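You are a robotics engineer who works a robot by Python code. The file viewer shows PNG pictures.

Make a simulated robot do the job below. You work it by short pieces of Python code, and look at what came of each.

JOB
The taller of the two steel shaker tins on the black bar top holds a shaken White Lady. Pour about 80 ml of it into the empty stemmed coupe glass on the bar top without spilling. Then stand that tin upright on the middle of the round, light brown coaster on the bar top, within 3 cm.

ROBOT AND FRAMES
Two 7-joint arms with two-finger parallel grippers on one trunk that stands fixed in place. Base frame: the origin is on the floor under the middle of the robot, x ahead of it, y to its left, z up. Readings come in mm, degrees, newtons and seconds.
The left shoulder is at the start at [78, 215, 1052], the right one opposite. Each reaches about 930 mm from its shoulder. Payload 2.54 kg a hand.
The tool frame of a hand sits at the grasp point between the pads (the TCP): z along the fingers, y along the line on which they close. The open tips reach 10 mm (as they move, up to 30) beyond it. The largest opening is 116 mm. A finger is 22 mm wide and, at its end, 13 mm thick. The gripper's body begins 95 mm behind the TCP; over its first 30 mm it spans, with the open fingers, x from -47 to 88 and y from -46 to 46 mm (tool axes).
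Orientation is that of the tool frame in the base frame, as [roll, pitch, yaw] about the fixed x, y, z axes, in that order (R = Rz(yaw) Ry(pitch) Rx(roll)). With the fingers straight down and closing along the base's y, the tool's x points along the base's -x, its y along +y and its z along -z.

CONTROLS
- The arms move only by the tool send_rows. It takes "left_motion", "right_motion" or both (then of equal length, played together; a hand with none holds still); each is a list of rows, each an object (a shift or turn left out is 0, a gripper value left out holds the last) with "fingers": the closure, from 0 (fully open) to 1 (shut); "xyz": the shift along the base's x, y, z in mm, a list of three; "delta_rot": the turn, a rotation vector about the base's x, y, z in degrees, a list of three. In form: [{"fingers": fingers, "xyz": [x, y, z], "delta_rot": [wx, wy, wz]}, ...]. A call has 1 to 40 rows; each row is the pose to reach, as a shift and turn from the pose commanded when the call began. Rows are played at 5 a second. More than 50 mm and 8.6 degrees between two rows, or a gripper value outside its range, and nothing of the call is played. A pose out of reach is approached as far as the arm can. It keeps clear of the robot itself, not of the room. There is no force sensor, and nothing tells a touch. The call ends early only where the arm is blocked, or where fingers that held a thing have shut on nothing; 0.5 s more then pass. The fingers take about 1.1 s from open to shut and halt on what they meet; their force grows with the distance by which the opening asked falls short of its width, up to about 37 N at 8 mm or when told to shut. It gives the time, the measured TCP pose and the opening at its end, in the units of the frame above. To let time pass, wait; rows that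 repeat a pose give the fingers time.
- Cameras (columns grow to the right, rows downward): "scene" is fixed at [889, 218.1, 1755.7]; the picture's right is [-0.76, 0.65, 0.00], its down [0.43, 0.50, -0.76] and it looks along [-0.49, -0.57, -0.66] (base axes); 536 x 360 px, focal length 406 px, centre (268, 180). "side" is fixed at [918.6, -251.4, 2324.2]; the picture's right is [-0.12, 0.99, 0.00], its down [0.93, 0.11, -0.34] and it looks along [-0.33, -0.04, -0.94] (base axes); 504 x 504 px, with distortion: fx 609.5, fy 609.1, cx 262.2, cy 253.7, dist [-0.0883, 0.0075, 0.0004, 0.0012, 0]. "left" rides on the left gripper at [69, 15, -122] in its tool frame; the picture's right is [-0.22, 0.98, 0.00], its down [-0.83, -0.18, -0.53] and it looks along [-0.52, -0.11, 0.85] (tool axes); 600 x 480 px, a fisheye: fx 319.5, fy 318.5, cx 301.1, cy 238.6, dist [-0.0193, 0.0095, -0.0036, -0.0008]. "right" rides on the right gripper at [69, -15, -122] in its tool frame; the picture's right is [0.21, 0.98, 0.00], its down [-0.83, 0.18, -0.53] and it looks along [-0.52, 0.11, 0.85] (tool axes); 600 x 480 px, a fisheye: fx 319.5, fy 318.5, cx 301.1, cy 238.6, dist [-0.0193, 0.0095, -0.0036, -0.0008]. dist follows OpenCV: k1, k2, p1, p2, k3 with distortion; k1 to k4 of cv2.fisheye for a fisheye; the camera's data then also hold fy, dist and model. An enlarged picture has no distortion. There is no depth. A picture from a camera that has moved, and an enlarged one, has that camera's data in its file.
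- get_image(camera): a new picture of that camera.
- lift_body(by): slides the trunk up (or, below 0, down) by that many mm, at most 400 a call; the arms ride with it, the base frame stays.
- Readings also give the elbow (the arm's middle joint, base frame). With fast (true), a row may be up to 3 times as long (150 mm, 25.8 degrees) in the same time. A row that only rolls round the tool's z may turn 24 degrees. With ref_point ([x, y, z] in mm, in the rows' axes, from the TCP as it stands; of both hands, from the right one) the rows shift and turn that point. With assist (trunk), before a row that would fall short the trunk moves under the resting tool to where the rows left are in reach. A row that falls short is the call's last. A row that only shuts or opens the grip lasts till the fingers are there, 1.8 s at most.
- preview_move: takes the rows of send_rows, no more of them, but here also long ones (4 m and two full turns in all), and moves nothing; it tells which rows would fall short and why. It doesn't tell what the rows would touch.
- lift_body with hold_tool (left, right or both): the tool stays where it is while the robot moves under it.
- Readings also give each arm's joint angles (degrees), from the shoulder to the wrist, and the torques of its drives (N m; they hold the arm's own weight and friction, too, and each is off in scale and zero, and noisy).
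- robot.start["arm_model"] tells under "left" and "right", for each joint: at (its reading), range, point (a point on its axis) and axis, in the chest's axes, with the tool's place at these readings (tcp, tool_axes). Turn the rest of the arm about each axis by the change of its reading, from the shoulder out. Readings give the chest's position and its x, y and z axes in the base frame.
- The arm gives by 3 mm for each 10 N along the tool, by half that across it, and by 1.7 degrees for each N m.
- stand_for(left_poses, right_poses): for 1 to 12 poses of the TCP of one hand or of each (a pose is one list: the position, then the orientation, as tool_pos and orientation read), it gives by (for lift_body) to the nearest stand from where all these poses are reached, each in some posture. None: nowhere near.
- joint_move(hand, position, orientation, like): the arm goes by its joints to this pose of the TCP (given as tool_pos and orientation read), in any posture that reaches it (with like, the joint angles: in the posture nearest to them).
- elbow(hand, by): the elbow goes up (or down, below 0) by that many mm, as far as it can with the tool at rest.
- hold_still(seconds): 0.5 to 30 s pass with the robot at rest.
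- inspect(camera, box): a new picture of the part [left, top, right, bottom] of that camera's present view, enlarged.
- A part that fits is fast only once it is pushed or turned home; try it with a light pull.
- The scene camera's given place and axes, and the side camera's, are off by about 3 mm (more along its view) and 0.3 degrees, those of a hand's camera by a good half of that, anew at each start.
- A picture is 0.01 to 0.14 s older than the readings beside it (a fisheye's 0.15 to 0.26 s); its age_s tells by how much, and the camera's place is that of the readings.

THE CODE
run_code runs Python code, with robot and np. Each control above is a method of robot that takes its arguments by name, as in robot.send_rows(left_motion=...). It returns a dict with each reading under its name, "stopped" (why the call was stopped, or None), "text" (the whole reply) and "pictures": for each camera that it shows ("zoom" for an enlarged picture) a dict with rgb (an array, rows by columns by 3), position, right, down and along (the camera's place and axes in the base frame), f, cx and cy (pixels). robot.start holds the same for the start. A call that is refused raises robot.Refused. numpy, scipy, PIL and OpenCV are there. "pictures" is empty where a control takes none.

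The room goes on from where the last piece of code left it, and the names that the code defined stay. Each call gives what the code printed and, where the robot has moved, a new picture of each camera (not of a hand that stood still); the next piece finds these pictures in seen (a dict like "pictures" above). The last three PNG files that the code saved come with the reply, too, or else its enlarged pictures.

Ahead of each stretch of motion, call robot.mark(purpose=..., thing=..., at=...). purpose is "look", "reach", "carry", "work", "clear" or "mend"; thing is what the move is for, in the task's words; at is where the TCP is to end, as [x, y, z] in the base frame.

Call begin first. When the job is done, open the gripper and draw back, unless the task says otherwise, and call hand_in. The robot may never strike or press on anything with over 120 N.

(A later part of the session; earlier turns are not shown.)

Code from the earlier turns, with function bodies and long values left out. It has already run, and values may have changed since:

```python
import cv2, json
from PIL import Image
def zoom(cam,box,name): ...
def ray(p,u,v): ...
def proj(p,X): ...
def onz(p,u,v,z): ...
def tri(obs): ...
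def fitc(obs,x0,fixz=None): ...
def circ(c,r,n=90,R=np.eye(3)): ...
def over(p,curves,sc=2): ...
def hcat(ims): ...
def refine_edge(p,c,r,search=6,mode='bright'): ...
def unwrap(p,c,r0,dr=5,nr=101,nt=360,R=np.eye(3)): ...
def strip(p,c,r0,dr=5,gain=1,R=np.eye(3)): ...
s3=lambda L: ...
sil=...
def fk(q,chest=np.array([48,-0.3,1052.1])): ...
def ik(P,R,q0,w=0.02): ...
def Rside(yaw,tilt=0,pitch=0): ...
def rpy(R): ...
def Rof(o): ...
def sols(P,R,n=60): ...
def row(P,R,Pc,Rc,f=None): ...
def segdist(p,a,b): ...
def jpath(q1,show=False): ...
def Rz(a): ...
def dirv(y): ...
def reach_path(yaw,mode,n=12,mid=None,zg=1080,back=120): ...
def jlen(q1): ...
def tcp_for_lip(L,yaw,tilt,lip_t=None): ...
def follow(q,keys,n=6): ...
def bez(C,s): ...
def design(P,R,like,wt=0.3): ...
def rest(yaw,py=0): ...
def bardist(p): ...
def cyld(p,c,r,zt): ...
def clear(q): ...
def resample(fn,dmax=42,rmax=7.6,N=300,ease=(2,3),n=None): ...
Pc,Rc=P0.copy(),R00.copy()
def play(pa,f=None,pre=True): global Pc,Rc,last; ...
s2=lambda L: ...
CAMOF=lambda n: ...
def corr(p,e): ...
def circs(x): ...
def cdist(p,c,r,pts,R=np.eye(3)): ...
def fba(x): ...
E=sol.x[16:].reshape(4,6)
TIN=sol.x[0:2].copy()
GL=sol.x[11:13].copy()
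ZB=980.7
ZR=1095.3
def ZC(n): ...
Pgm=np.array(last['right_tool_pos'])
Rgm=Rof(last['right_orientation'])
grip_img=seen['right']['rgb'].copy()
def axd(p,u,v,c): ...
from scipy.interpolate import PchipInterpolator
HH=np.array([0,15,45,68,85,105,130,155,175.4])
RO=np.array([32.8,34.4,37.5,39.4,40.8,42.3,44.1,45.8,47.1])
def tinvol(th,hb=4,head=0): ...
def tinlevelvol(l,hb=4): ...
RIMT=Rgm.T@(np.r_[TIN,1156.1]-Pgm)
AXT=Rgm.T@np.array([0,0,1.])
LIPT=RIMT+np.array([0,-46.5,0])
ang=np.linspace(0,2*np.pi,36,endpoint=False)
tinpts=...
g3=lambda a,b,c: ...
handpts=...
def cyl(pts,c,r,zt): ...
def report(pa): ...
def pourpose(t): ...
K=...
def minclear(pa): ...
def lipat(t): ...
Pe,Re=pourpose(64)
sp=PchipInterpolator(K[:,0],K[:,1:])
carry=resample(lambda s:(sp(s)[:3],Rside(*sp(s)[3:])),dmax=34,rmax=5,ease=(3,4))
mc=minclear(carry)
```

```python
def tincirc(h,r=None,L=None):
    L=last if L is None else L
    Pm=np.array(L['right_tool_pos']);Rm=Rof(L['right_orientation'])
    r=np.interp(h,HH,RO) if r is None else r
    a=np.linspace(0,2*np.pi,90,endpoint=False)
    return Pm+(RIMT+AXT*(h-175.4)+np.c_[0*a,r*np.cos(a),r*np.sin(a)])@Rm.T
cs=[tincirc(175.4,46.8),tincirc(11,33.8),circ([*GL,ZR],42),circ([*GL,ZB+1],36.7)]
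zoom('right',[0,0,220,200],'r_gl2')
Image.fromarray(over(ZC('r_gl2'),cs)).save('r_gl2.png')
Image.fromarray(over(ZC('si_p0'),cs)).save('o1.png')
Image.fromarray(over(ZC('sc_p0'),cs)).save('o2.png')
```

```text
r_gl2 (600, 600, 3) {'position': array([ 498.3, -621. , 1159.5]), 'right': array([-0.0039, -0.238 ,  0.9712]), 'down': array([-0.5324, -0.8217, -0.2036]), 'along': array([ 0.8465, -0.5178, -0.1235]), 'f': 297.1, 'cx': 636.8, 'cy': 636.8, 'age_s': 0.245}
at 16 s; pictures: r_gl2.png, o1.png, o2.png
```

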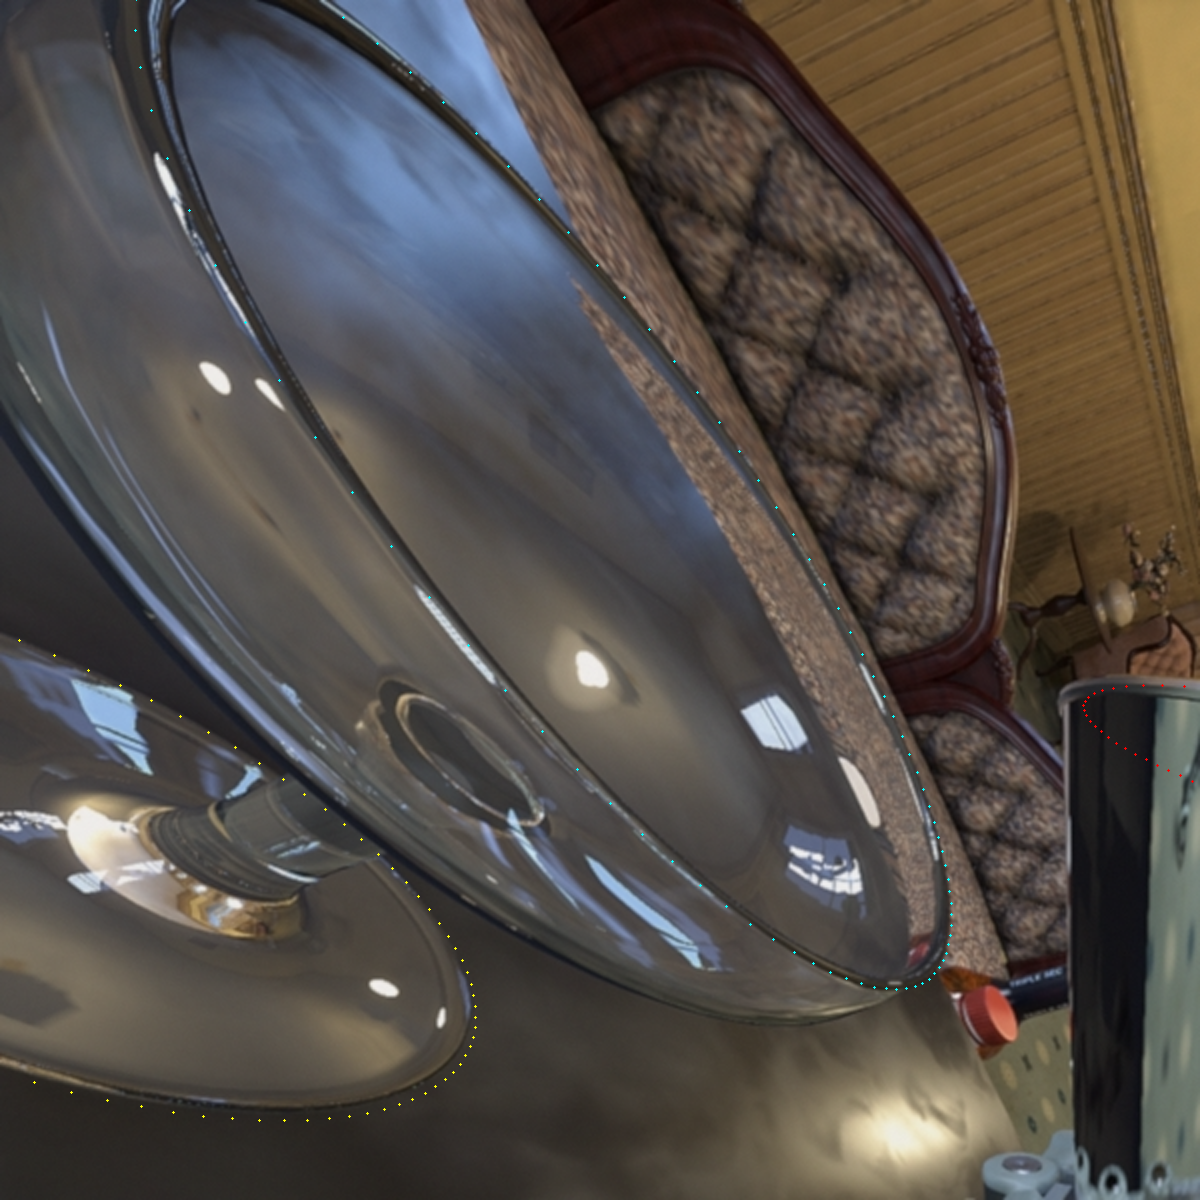

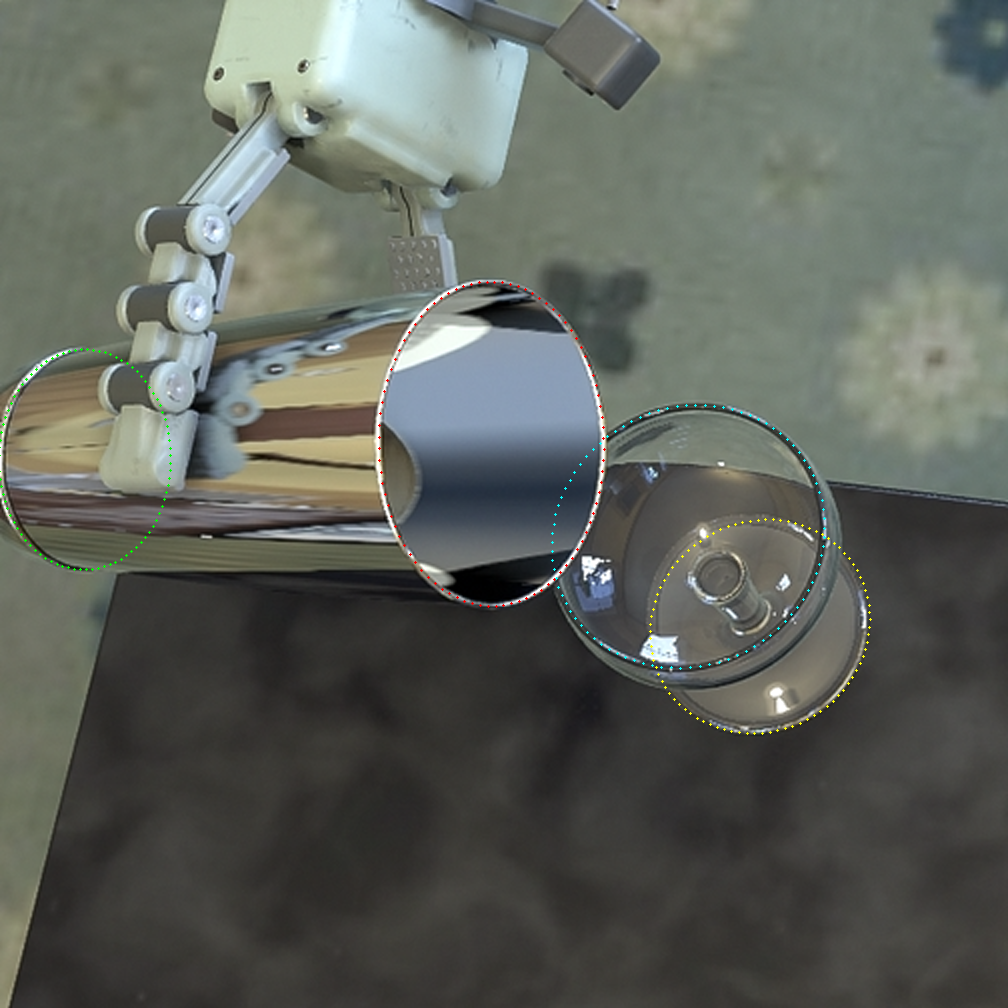

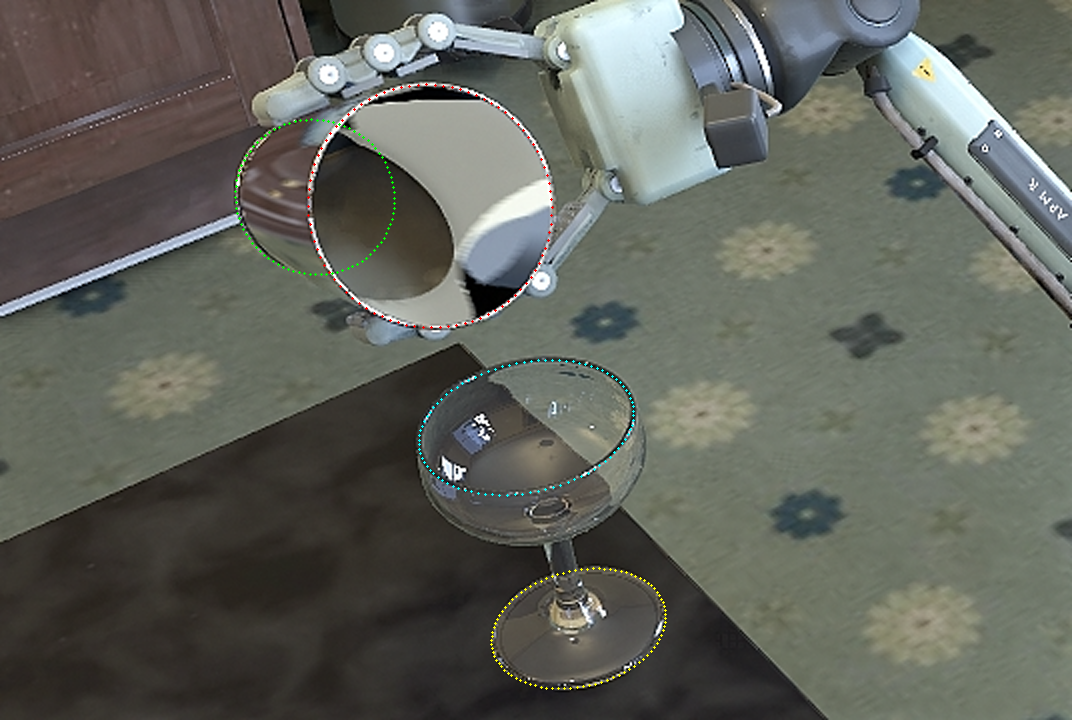

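```python
def tinframe(L=None):
    L=last if L is None else L
    Pm=np.array(L['right_tool_pos']);Rm=Rof(L['right_orientation'])
    ax=Rm@AXT;return Pm+Rm@RIMT-175.4*ax,ax
def liqedge(z,L=None):
    b,ax=tinframe(L);e1=np.cross(ax,[0,0,1]);e1/=np.linalg.norm(e1);e2=np.cross(e1,ax)
    out=[]
    for h in np.linspace(0,175.4,120):
        r=np.interp(h,HH,RO)-0.9;c=b+ax*h;y=(z-c[2])/e2[2]
        if abs(y)<r:
            for sg in (1,-1): out.append(c+e2*y+sg*e1*np.sqrt(r*r-y*y))
    return np.array(out)
def volz(z,hb,L=None):
    b,ax=tinframe(L);s=np.sqrt(1-ax[2]**2)
    h=np.linspace(hb,175.4,600);r=np.interp(h,HH,RO)-0.9
    a=np.clip(-(z-(b[2]+ax[2]*h))/s/r,-1,1)
    return np.trapezoid(r*r*(np.arccos(a)-a*np.sqrt(1-a*a)),h)/1000
b,ax=tinframe();print('tilt',np.degrees(np.arccos(ax[2])))
for z in range(1116,1128,2): print(z,[round(volz(z,hb)) for hb in (2,4,7,10)])
print([round(tinlevelvol(33.5,hb)) for hb in (2,4,7,10)])
zoom('scene',[98,108,164,168],'sc_p0b');zoom('side',[65,245,149,329],'si_p0b')
cs=[liqedge(1118),liqedge(1121),liqedge(1124),tincirc(175.4,46.8)]
Image.fromarray(hcat([over(ZC('sc_p0b'),cs,3)[:,300:1300],over(ZC('si_p0b'),cs,3)[200:1280,200:1100]])).save('o1.png')
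p=ZC('r_gl2')
sil2=s2([(0,430),(60,525),(150,640),(260,760),(400,872),(510,936),(640,997),(780,1027),(850,1012)])
silsi=[(352,215),(340,270),(300,318),(250,339),(200,344),(150,330)]
for z in np.arange(0,50,3):
    print(z,[round(min(np.linalg.norm(onz(ZC(n),u,v,ZR-z)[:2]-GL) for u,v in s),1) for n,s in (('r_gl2',sil2),('sc_glass6',sil))])
def rectify(p,target,f=900,W=900):
    a=np.array(target)-p['position'];a/=np.linalg.norm(a);rt=np.cross(a,[0,0,1]);rt/=np.linalg.norm(rt);dn=np.cross(a,rt)
    u,v=np.meshgrid(np.arange(W)+.5,np.arange(W)+.5)
    D=((u-W/2)/f)[...,None]*rt+((v-W/2)/f)[...,None]*dn+a
    uv=(proj(p,p['position']+100*D.reshape(-1,3))-.5).reshape(W,W,2).astype(np.float32)
    return dict(rgb=cv2.remap(p['rgb'],uv[...,0],uv[...,1],cv2.INTER_CUBIC),position=p['position'],right=rt,down=dn,along=a,f=f,cx=W/2,cy=W/2)
q=rectify(corr(seen['right'],E[3]),[*GL,1070],f=1150)
Image.fromarray(over(q,[np.array([[*GL,ZR-z] for z in range(0,60,5)])],1)).save('o2.png')
```

```text
tilt 63.42566189022338
1116 [126, 121, 114, 107]
1118 [141, 136, 129, 121]
1120 [157, 152, 144, 136]
1122 [174, 168, 160, 152]
1124 [191, 185, 177, 168]
1126 [209, 203, 194, 186]
[113, 106, 97, 86]
sc_p0b (360, 536, 3) {'position': array([ 889. ,  218.1, 1755.7]), 'right': array([-0.7614,  0.6483,  0.    ]), 'down': array([ 0.4251,  0.4992, -0.755 ]), 'along': array([-0.4895, -0.5749, -0.6557]), 'f': 2439.0, 'cx': 1090.0, 'cy': 432.0, 'age_s': 0.139}
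si_p0b (504, 504, 3) {'position': array([ 918.6, -251.4, 2324.2]), 'right': array([-0.1207,  0.9927,  0.    ]), 'down': array([ 0.9349,  0.1137, -0.3363]), 'along': array([-0.3338, -0.0406, -0.9418]), 'f': 3576.7, 'cx': 1170.8, 'cy': 54.2, 'age_s': 0.136}
0 [np.float64(47.3), np.float64(43.0)]
3 [np.float64(45.6), np.float64(43.3)]
6 [np.float64(44.3), np.float64(44.0)]
9 [np.float64(43.5), np.float64(44.3)]
12 [np.float64(43.1), np.float64(44.3)]
15 [np.float64(43.1), np.float64(44.6)]
18 [np.float64(43.7), np.float64(44.0)]
21 [np.float64(43.0), np.float64(43.5)]
24 [np.float64(42.2), np.float64(41.9)]
27 [np.float64(40.3), np.float64(40.6)]
30 [np.float64(38.3), np.float64(38.2)]
33 [np.float64(35.8), np.float64(35.2)]
36 [np.float64(33.4), np.float64(32.2)]
39 [np.float64(31.1), np.float64(28.8)]
42 [np.float64(28.7), np.float64(25.4)]
45 [np.float64(26.1), np.float64(22.0)]
48 [np.float64(23.5), np.float64(18.6)]
at 16 s; pictures: si_p0b.png, o1.png, o2.png
```

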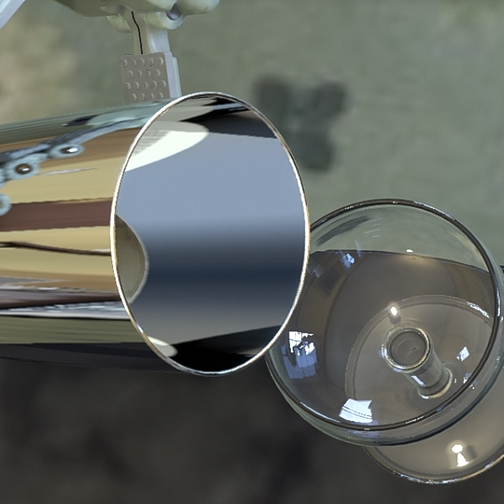

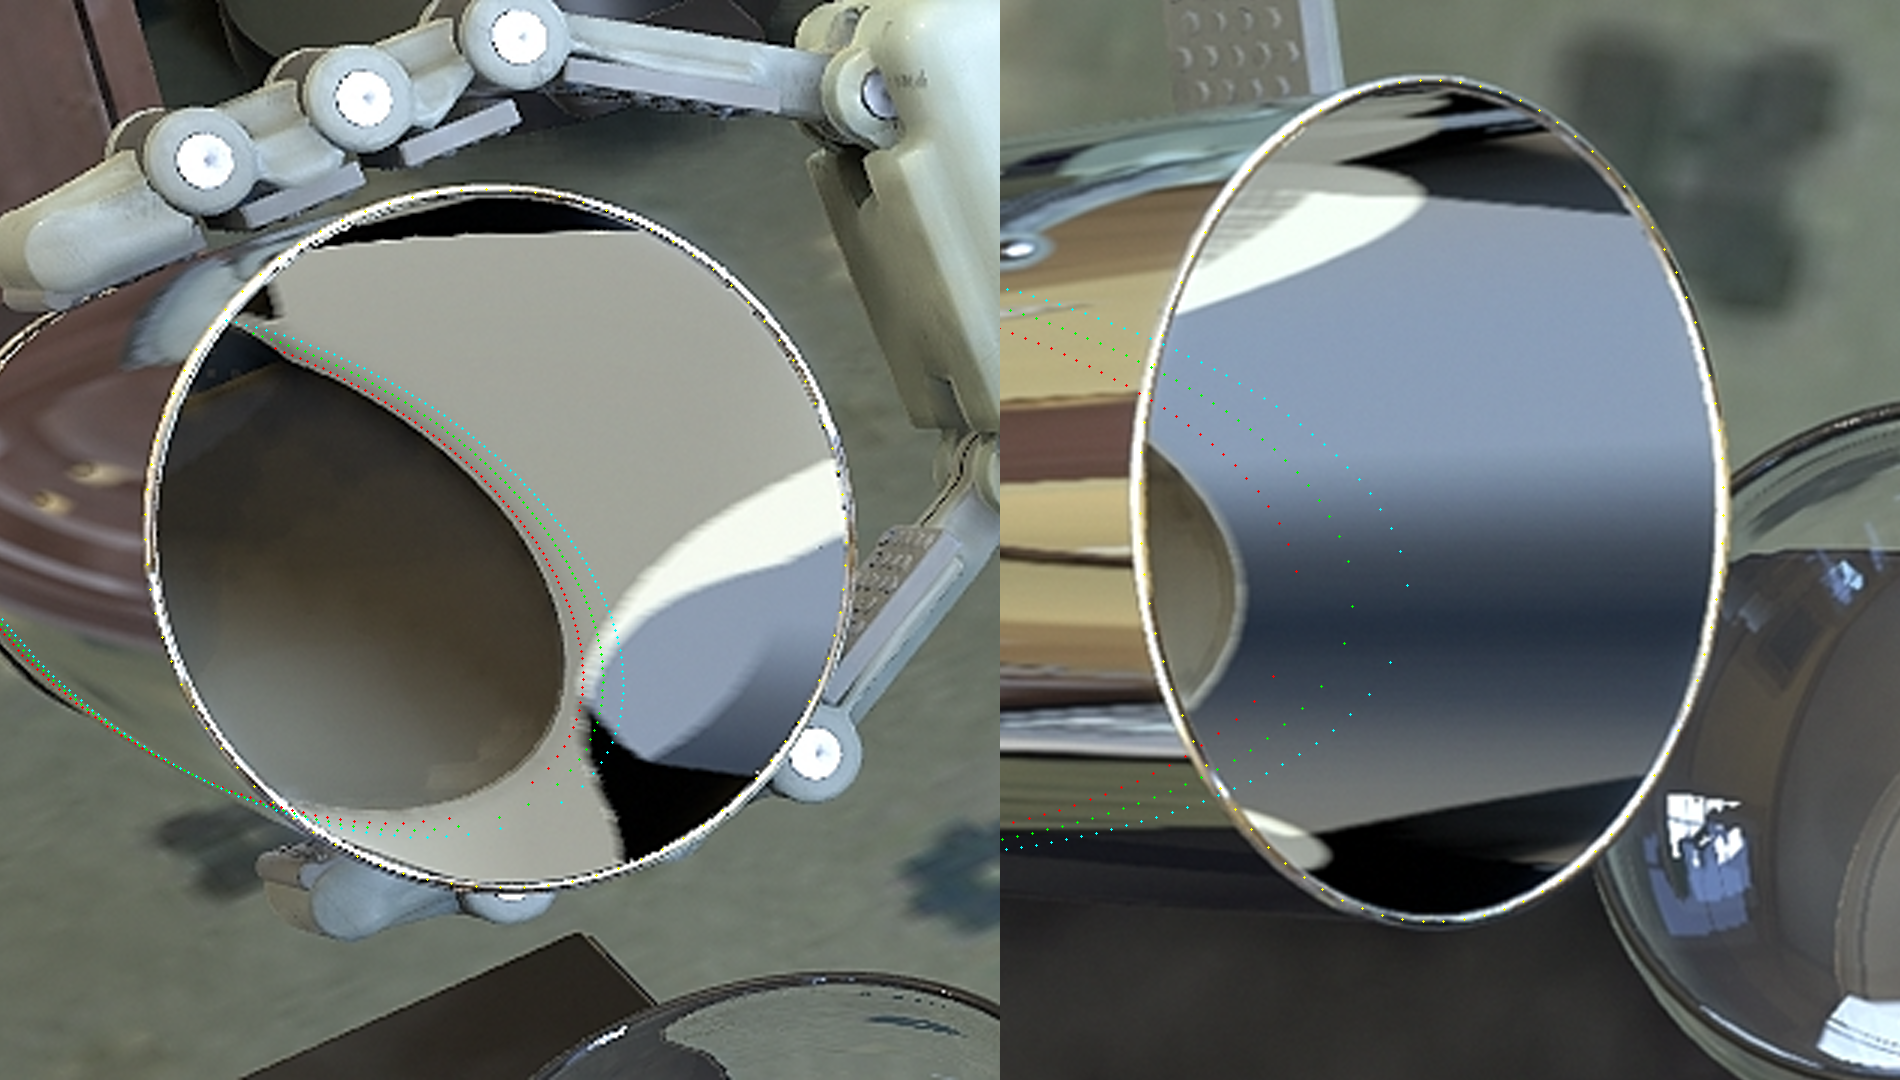

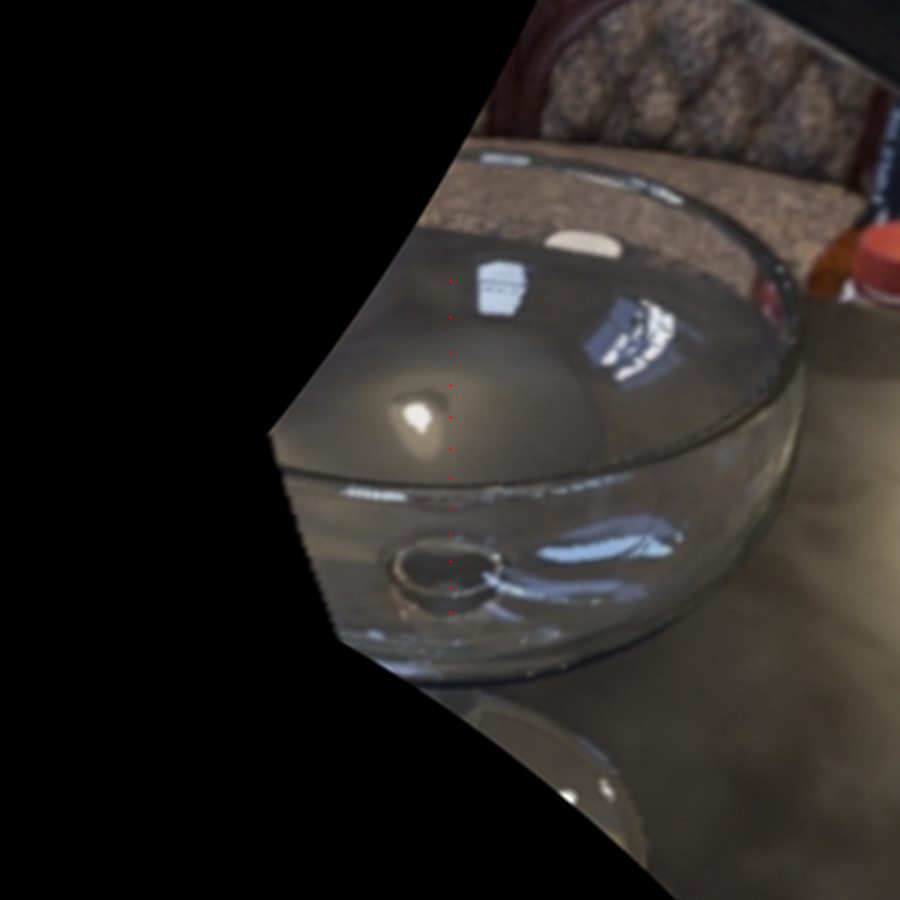

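```python
L64=last
def lipat(t):
    return np.r_[GL+np.array([-1,np.interp(t,[64,74],[-18,-12])]),ZR+np.interp(t,[64,70,76,85],[46,30,21,18])]
ts=[65.2,67.2,69.4,71.5,73.2,74.5,75.4,76.0]+list(np.linspace(76.4,82.0,15))
pa=[pourpose(t) for t in ts]
robot.mark(purpose='work',thing='pour about 80 ml of White Lady into the coupe glass',at=[float(x) for x in pa[-1][0]])
r=play(pa)
zoom('side',[75,250,165,340],'si_p1');zoom('scene',[105,125,190,205],'sc_p1')
b,ax=tinframe();print('tilt',np.degrees(np.arccos(ax[2])))
```

```text
23 rows; stopped: None {'time_s': 21.4, 'right_tool_pos': [619.3, -677.6, 1148.0], 'right_orientation': [89.9, -7.9, 89.9], 'right_gripper_width': 84.0, 'right_joint angles': [43.7, 48.6, 34.7, 77.9, -114.7, 67.1, -116.9], 'right_joint torques': [19.53, 15.85, 3.29, 4.91, 0.96, -2.04, -0.09], 'right_elbow': [244.5, -482.0, 903.6], "right joints allow a turn about the tool's z of": [320.0, -60.0], 'chest position': [48.5, -1.5, 1052.6]}
err [ 1.7 -0.1 -0.1] [-0.1  -0.1  -0.11]
si_p1 (504, 504, 3) {'position': array([ 918.6, -251.4, 2324.2]), 'right': array([-0.1207,  0.9927,  0.    ]), 'down': array([ 0.9349,  0.1137, -0.3363]), 'along': array([-0.3338, -0.0406, -0.9418]), 'f': 3344.3, 'cx': 1038.8, 'cy': 22.7, 'age_s': 0.116}
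sc_p1 (360, 536, 3) {'position': array([ 889. ,  218.1, 1755.7]), 'right': array([-0.7614,  0.6483,  0.    ]), 'down': array([ 0.4251,  0.4992, -0.755 ]), 'along': array([-0.4895, -0.5749, -0.6557]), 'f': 1829.2, 'cx': 810.2, 'cy': 247.5, 'age_s': 0.132}
tilt 81.72511113710289
at 23 s; pictures: scene, right, side, si_p1.png, sc_p1.png
```

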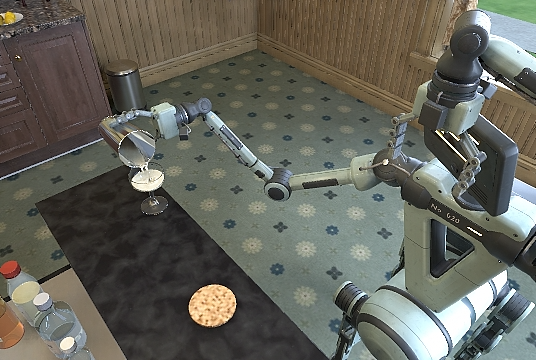

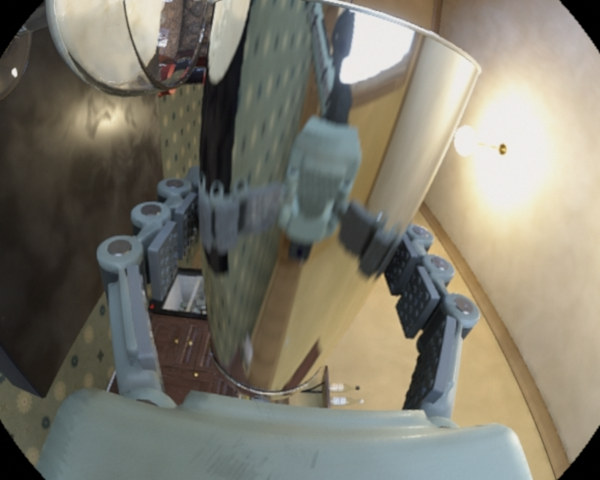

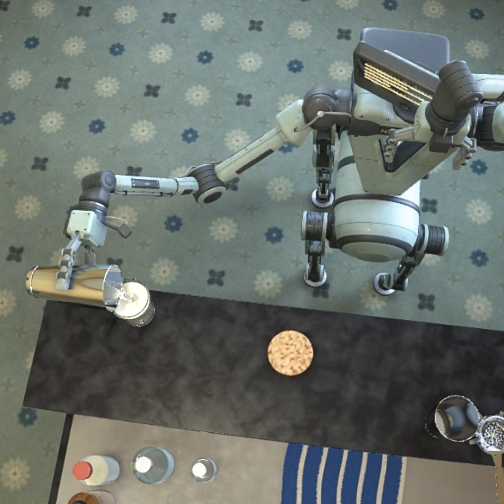

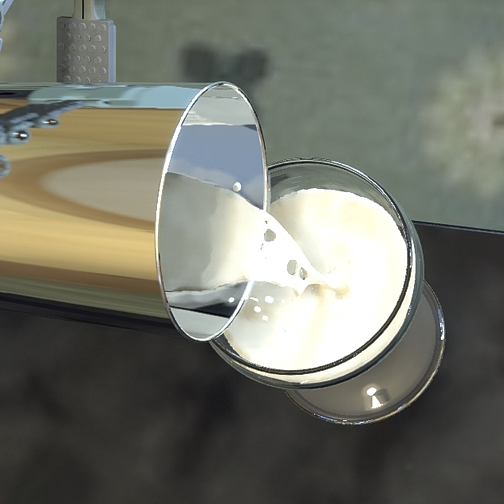

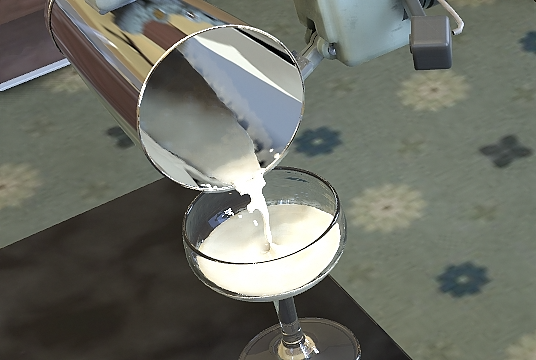

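```python
zoom('side',[88,258,172,342],'si_p2');zoom('scene',[110,143,185,203],'sc_p2')
rp=robot.get_image(camera='right');print(rp['text'])
GD=np.array([0,6,12,18,21,24,27,30,33,36,39,42,43]);GR=np.array([41.3,42.3,42.7,42.1,41.3,40,38.2,35.7,32.3,27.5,21,10,0])
def gvol(d):
    h=np.linspace(d,43,300);return np.trapezoid(np.pi*np.interp(h,GD,GR)**2,h)/1000
def gcirc(d): return circ([*GL,ZR-d],np.interp(d,GD,GR))
print([(d,round(gvol(d))) for d in range(15,28)])
cs=[gcirc(17),gcirc(20),gcirc(23),circ([*GL,ZR],42)]
Image.fromarray(hcat([over(ZC('sc_p2'),cs,3)[:,350:1250],over(ZC('si_p2'),cs,3)[200:1280,250:1250]])).save('o1.png')
q=rectify(corr(rp['pictures']['right'],E[3]),[*GL,1070],f=1150)
Image.fromarray(over(q,cs,1)).save('o2.png')
```

```text
si_p2 (504, 504, 3) {'position': array([ 918.6, -251.4, 2324.2]), 'right': array([-0.1207,  0.9927,  0.    ]), 'down': array([ 0.9349,  0.1137, -0.3363]), 'along': array([-0.3338, -0.0406, -0.9418]), 'f': 3587.6, 'cx': 1035.9, 'cy': -23.2, 'age_s': 0.139}
sc_p2 (360, 536, 3) {'position': array([ 889. ,  218.1, 1755.7]), 'right': array([-0.7614,  0.6483,  0.    ]), 'down': array([ 0.4251,  0.4992, -0.755 ]), 'along': array([-0.4895, -0.5749, -0.6557]), 'f': 2439.0, 'cx': 991.0, 'cy': 222.0, 'age_s': 0.109}
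taken
[(15, 103), (16, 98), (17, 92), (18, 87), (19, 81), (20, 76), (21, 70), (22, 65), (23, 60), (24, 55), (25, 50), (26, 45), (27, 40)]
at 28 s; pictures: sc_p2.png, o1.png, o2.png
```

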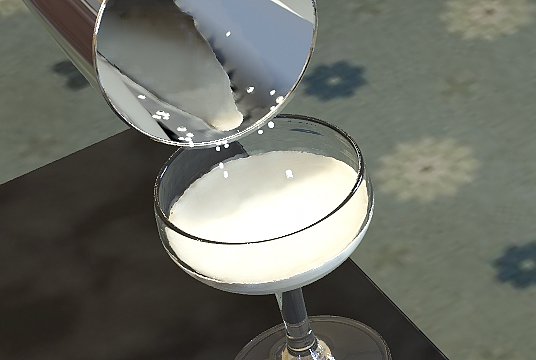

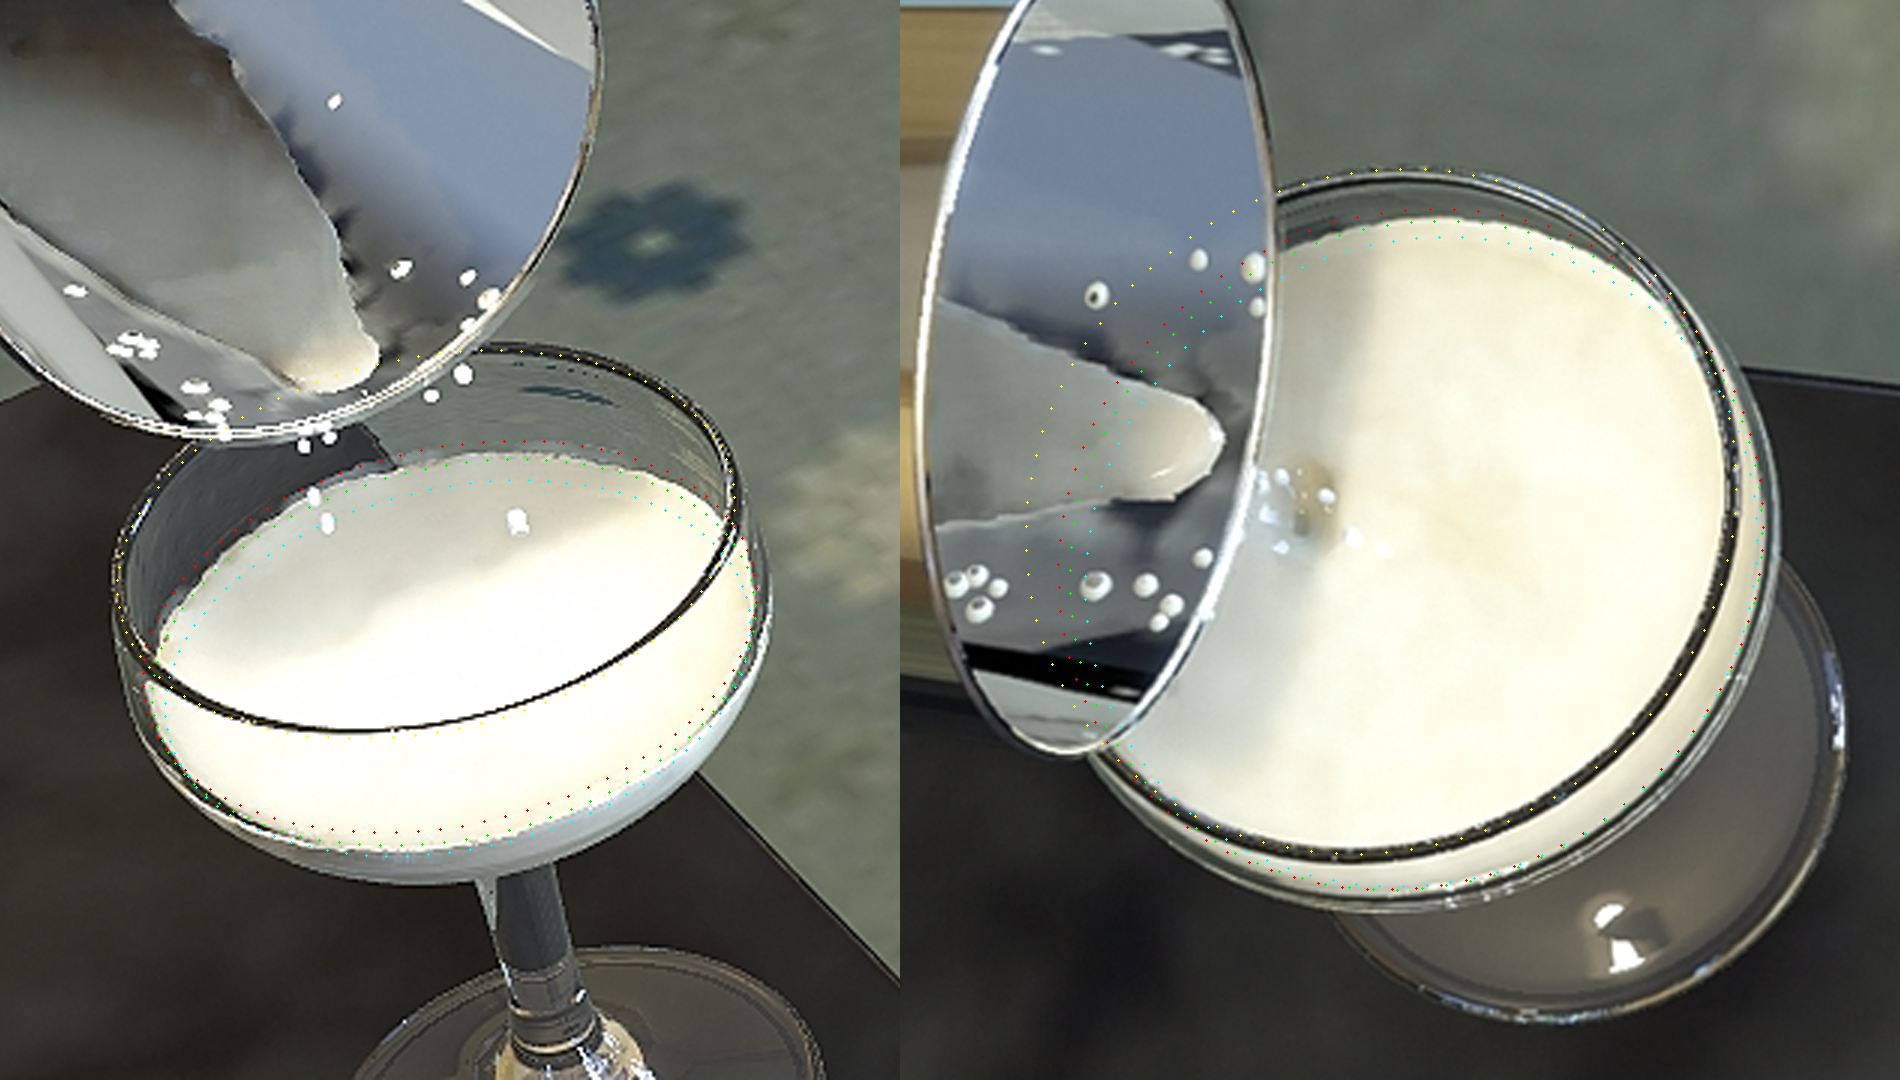

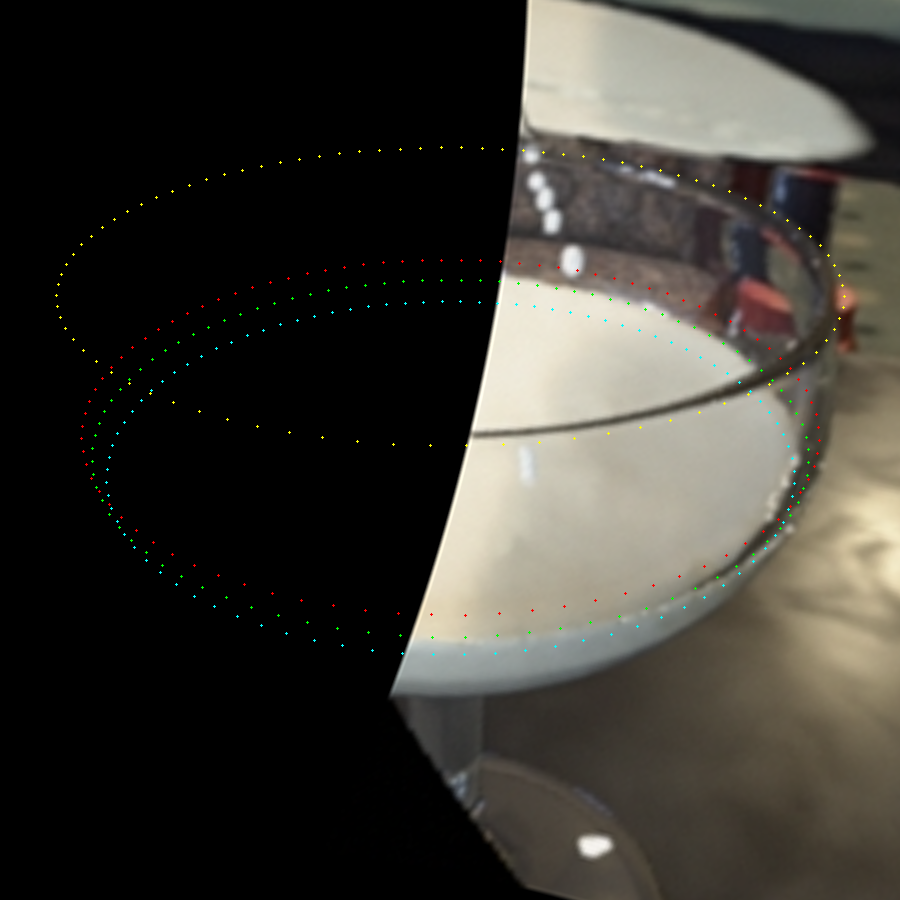

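```python
pa=[pourpose(t) for t in (80.5,77.5,74,70.5,67.5,65.2,64)]
robot.mark(purpose='work',thing='end the pour: tip the tin back over the coupe glass',at=[float(x) for x in pa[-1][0]])
r=play(pa,pre=False)
```

```text
7 rows; stopped: None {'time_s': 30.5, 'right_tool_pos': [617.7, -690.0, 1144.5], 'right_orientation': [89.9, -25.9, 90.2], 'right_gripper_width': 84.0, 'right_joint angles': [46.6, 47.7, 36.2, 75.0, -115.9, 69.1, -102.1], 'right_joint torques': [20.27, 15.78, 1.26, 5.31, 0.91, -1.98, -0.09], 'right_elbow': [253.0, -482.5, 907.0], "right joints allow a turn about the tool's z of": [300.0, -70.0], 'chest position': [48.5, -1.4, 1052.2]}
err [ 0.1 -0.4 -1.6] [-0.1  -0.09  0.16]
at 31 s; pictures: scene, right, side
```

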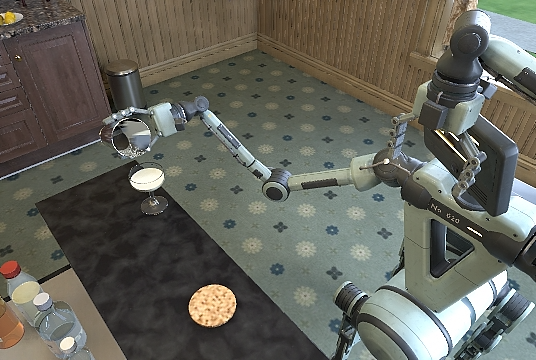

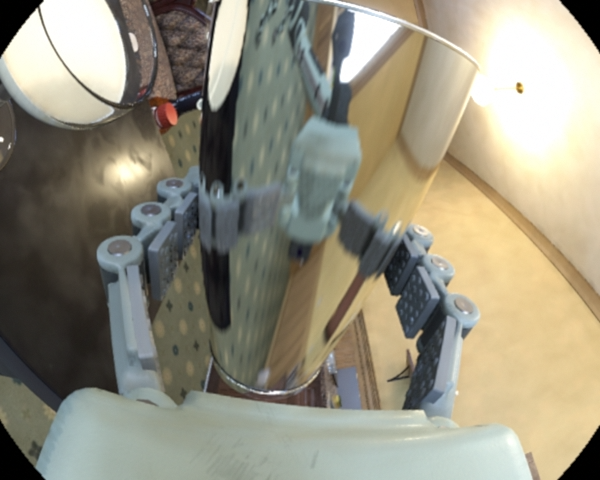

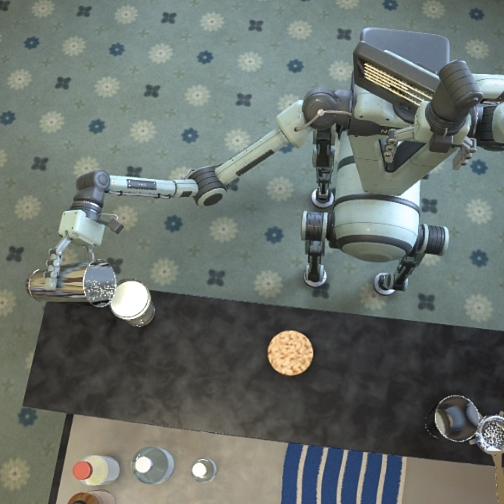

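```python
zoom('side',[88,258,172,342],'si_p3');zoom('scene',[110,150,185,210],'sc_p3');zoom('scene',[98,108,164,168],'sc_p3b')
rp=robot.get_image(camera='right')
cs=[gcirc(17),gcirc(20),gcirc(23),circ([*GL,ZR],42)]
Image.fromarray(hcat([over(ZC('sc_p3'),cs,3)[:,350:1250],over(ZC('si_p3'),cs,3)[200:1280,250:1250]])).save('o1.png')
q=rectify(corr(rp['pictures']['right'],E[3]),[*GL,1070],f=1150)
print([(z,round(volz(z,2))) for z in (1096,1099,1102)])
Image.fromarray(hcat([over(q,cs,1),over(ZC('sc_p3b'),[liqedge(1096),liqedge(1099),liqedge(1102),tincirc(175.4,46.8)],3)[:,300:1300]])).save('o2.png')
Image.fromarray(hcat([grip_img,rp['pictures']['right']['rgb']])).save('o3.png')
```

```text
si_p3 (504, 504, 3) {'position': array([ 918.6, -251.4, 2324.2]), 'right': array([-0.1207,  0.9927,  0.    ]), 'down': array([ 0.9349,  0.1137, -0.3363]), 'along': array([-0.3338, -0.0406, -0.9418]), 'f': 3587.6, 'cx': 1035.9, 'cy': -23.2, 'age_s': 0.11}
sc_p3 (360, 536, 3) {'position': array([ 889. ,  218.1, 1755.7]), 'right': array([-0.7614,  0.6483,  0.    ]), 'down': array([ 0.4251,  0.4992, -0.755 ]), 'along': array([-0.4895, -0.5749, -0.6557]), 'f': 2439.0, 'cx': 991.0, 'cy': 180.0, 'age_s': 0.114}
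sc_p3b (360, 536, 3) {'position': array([ 889. ,  218.1, 1755.7]), 'right': array([-0.7614,  0.6483,  0.    ]), 'down': array([ 0.4251,  0.4992, -0.755 ]), 'along': array([-0.4895, -0.5749, -0.6557]), 'f': 2439.0, 'cx': 1090.0, 'cy': 432.0, 'age_s': 0.114}
[(1096, 25), (1099, 35), (1102, 47)]
at 31 s; pictures: o1.png, o2.png, o3.png
```

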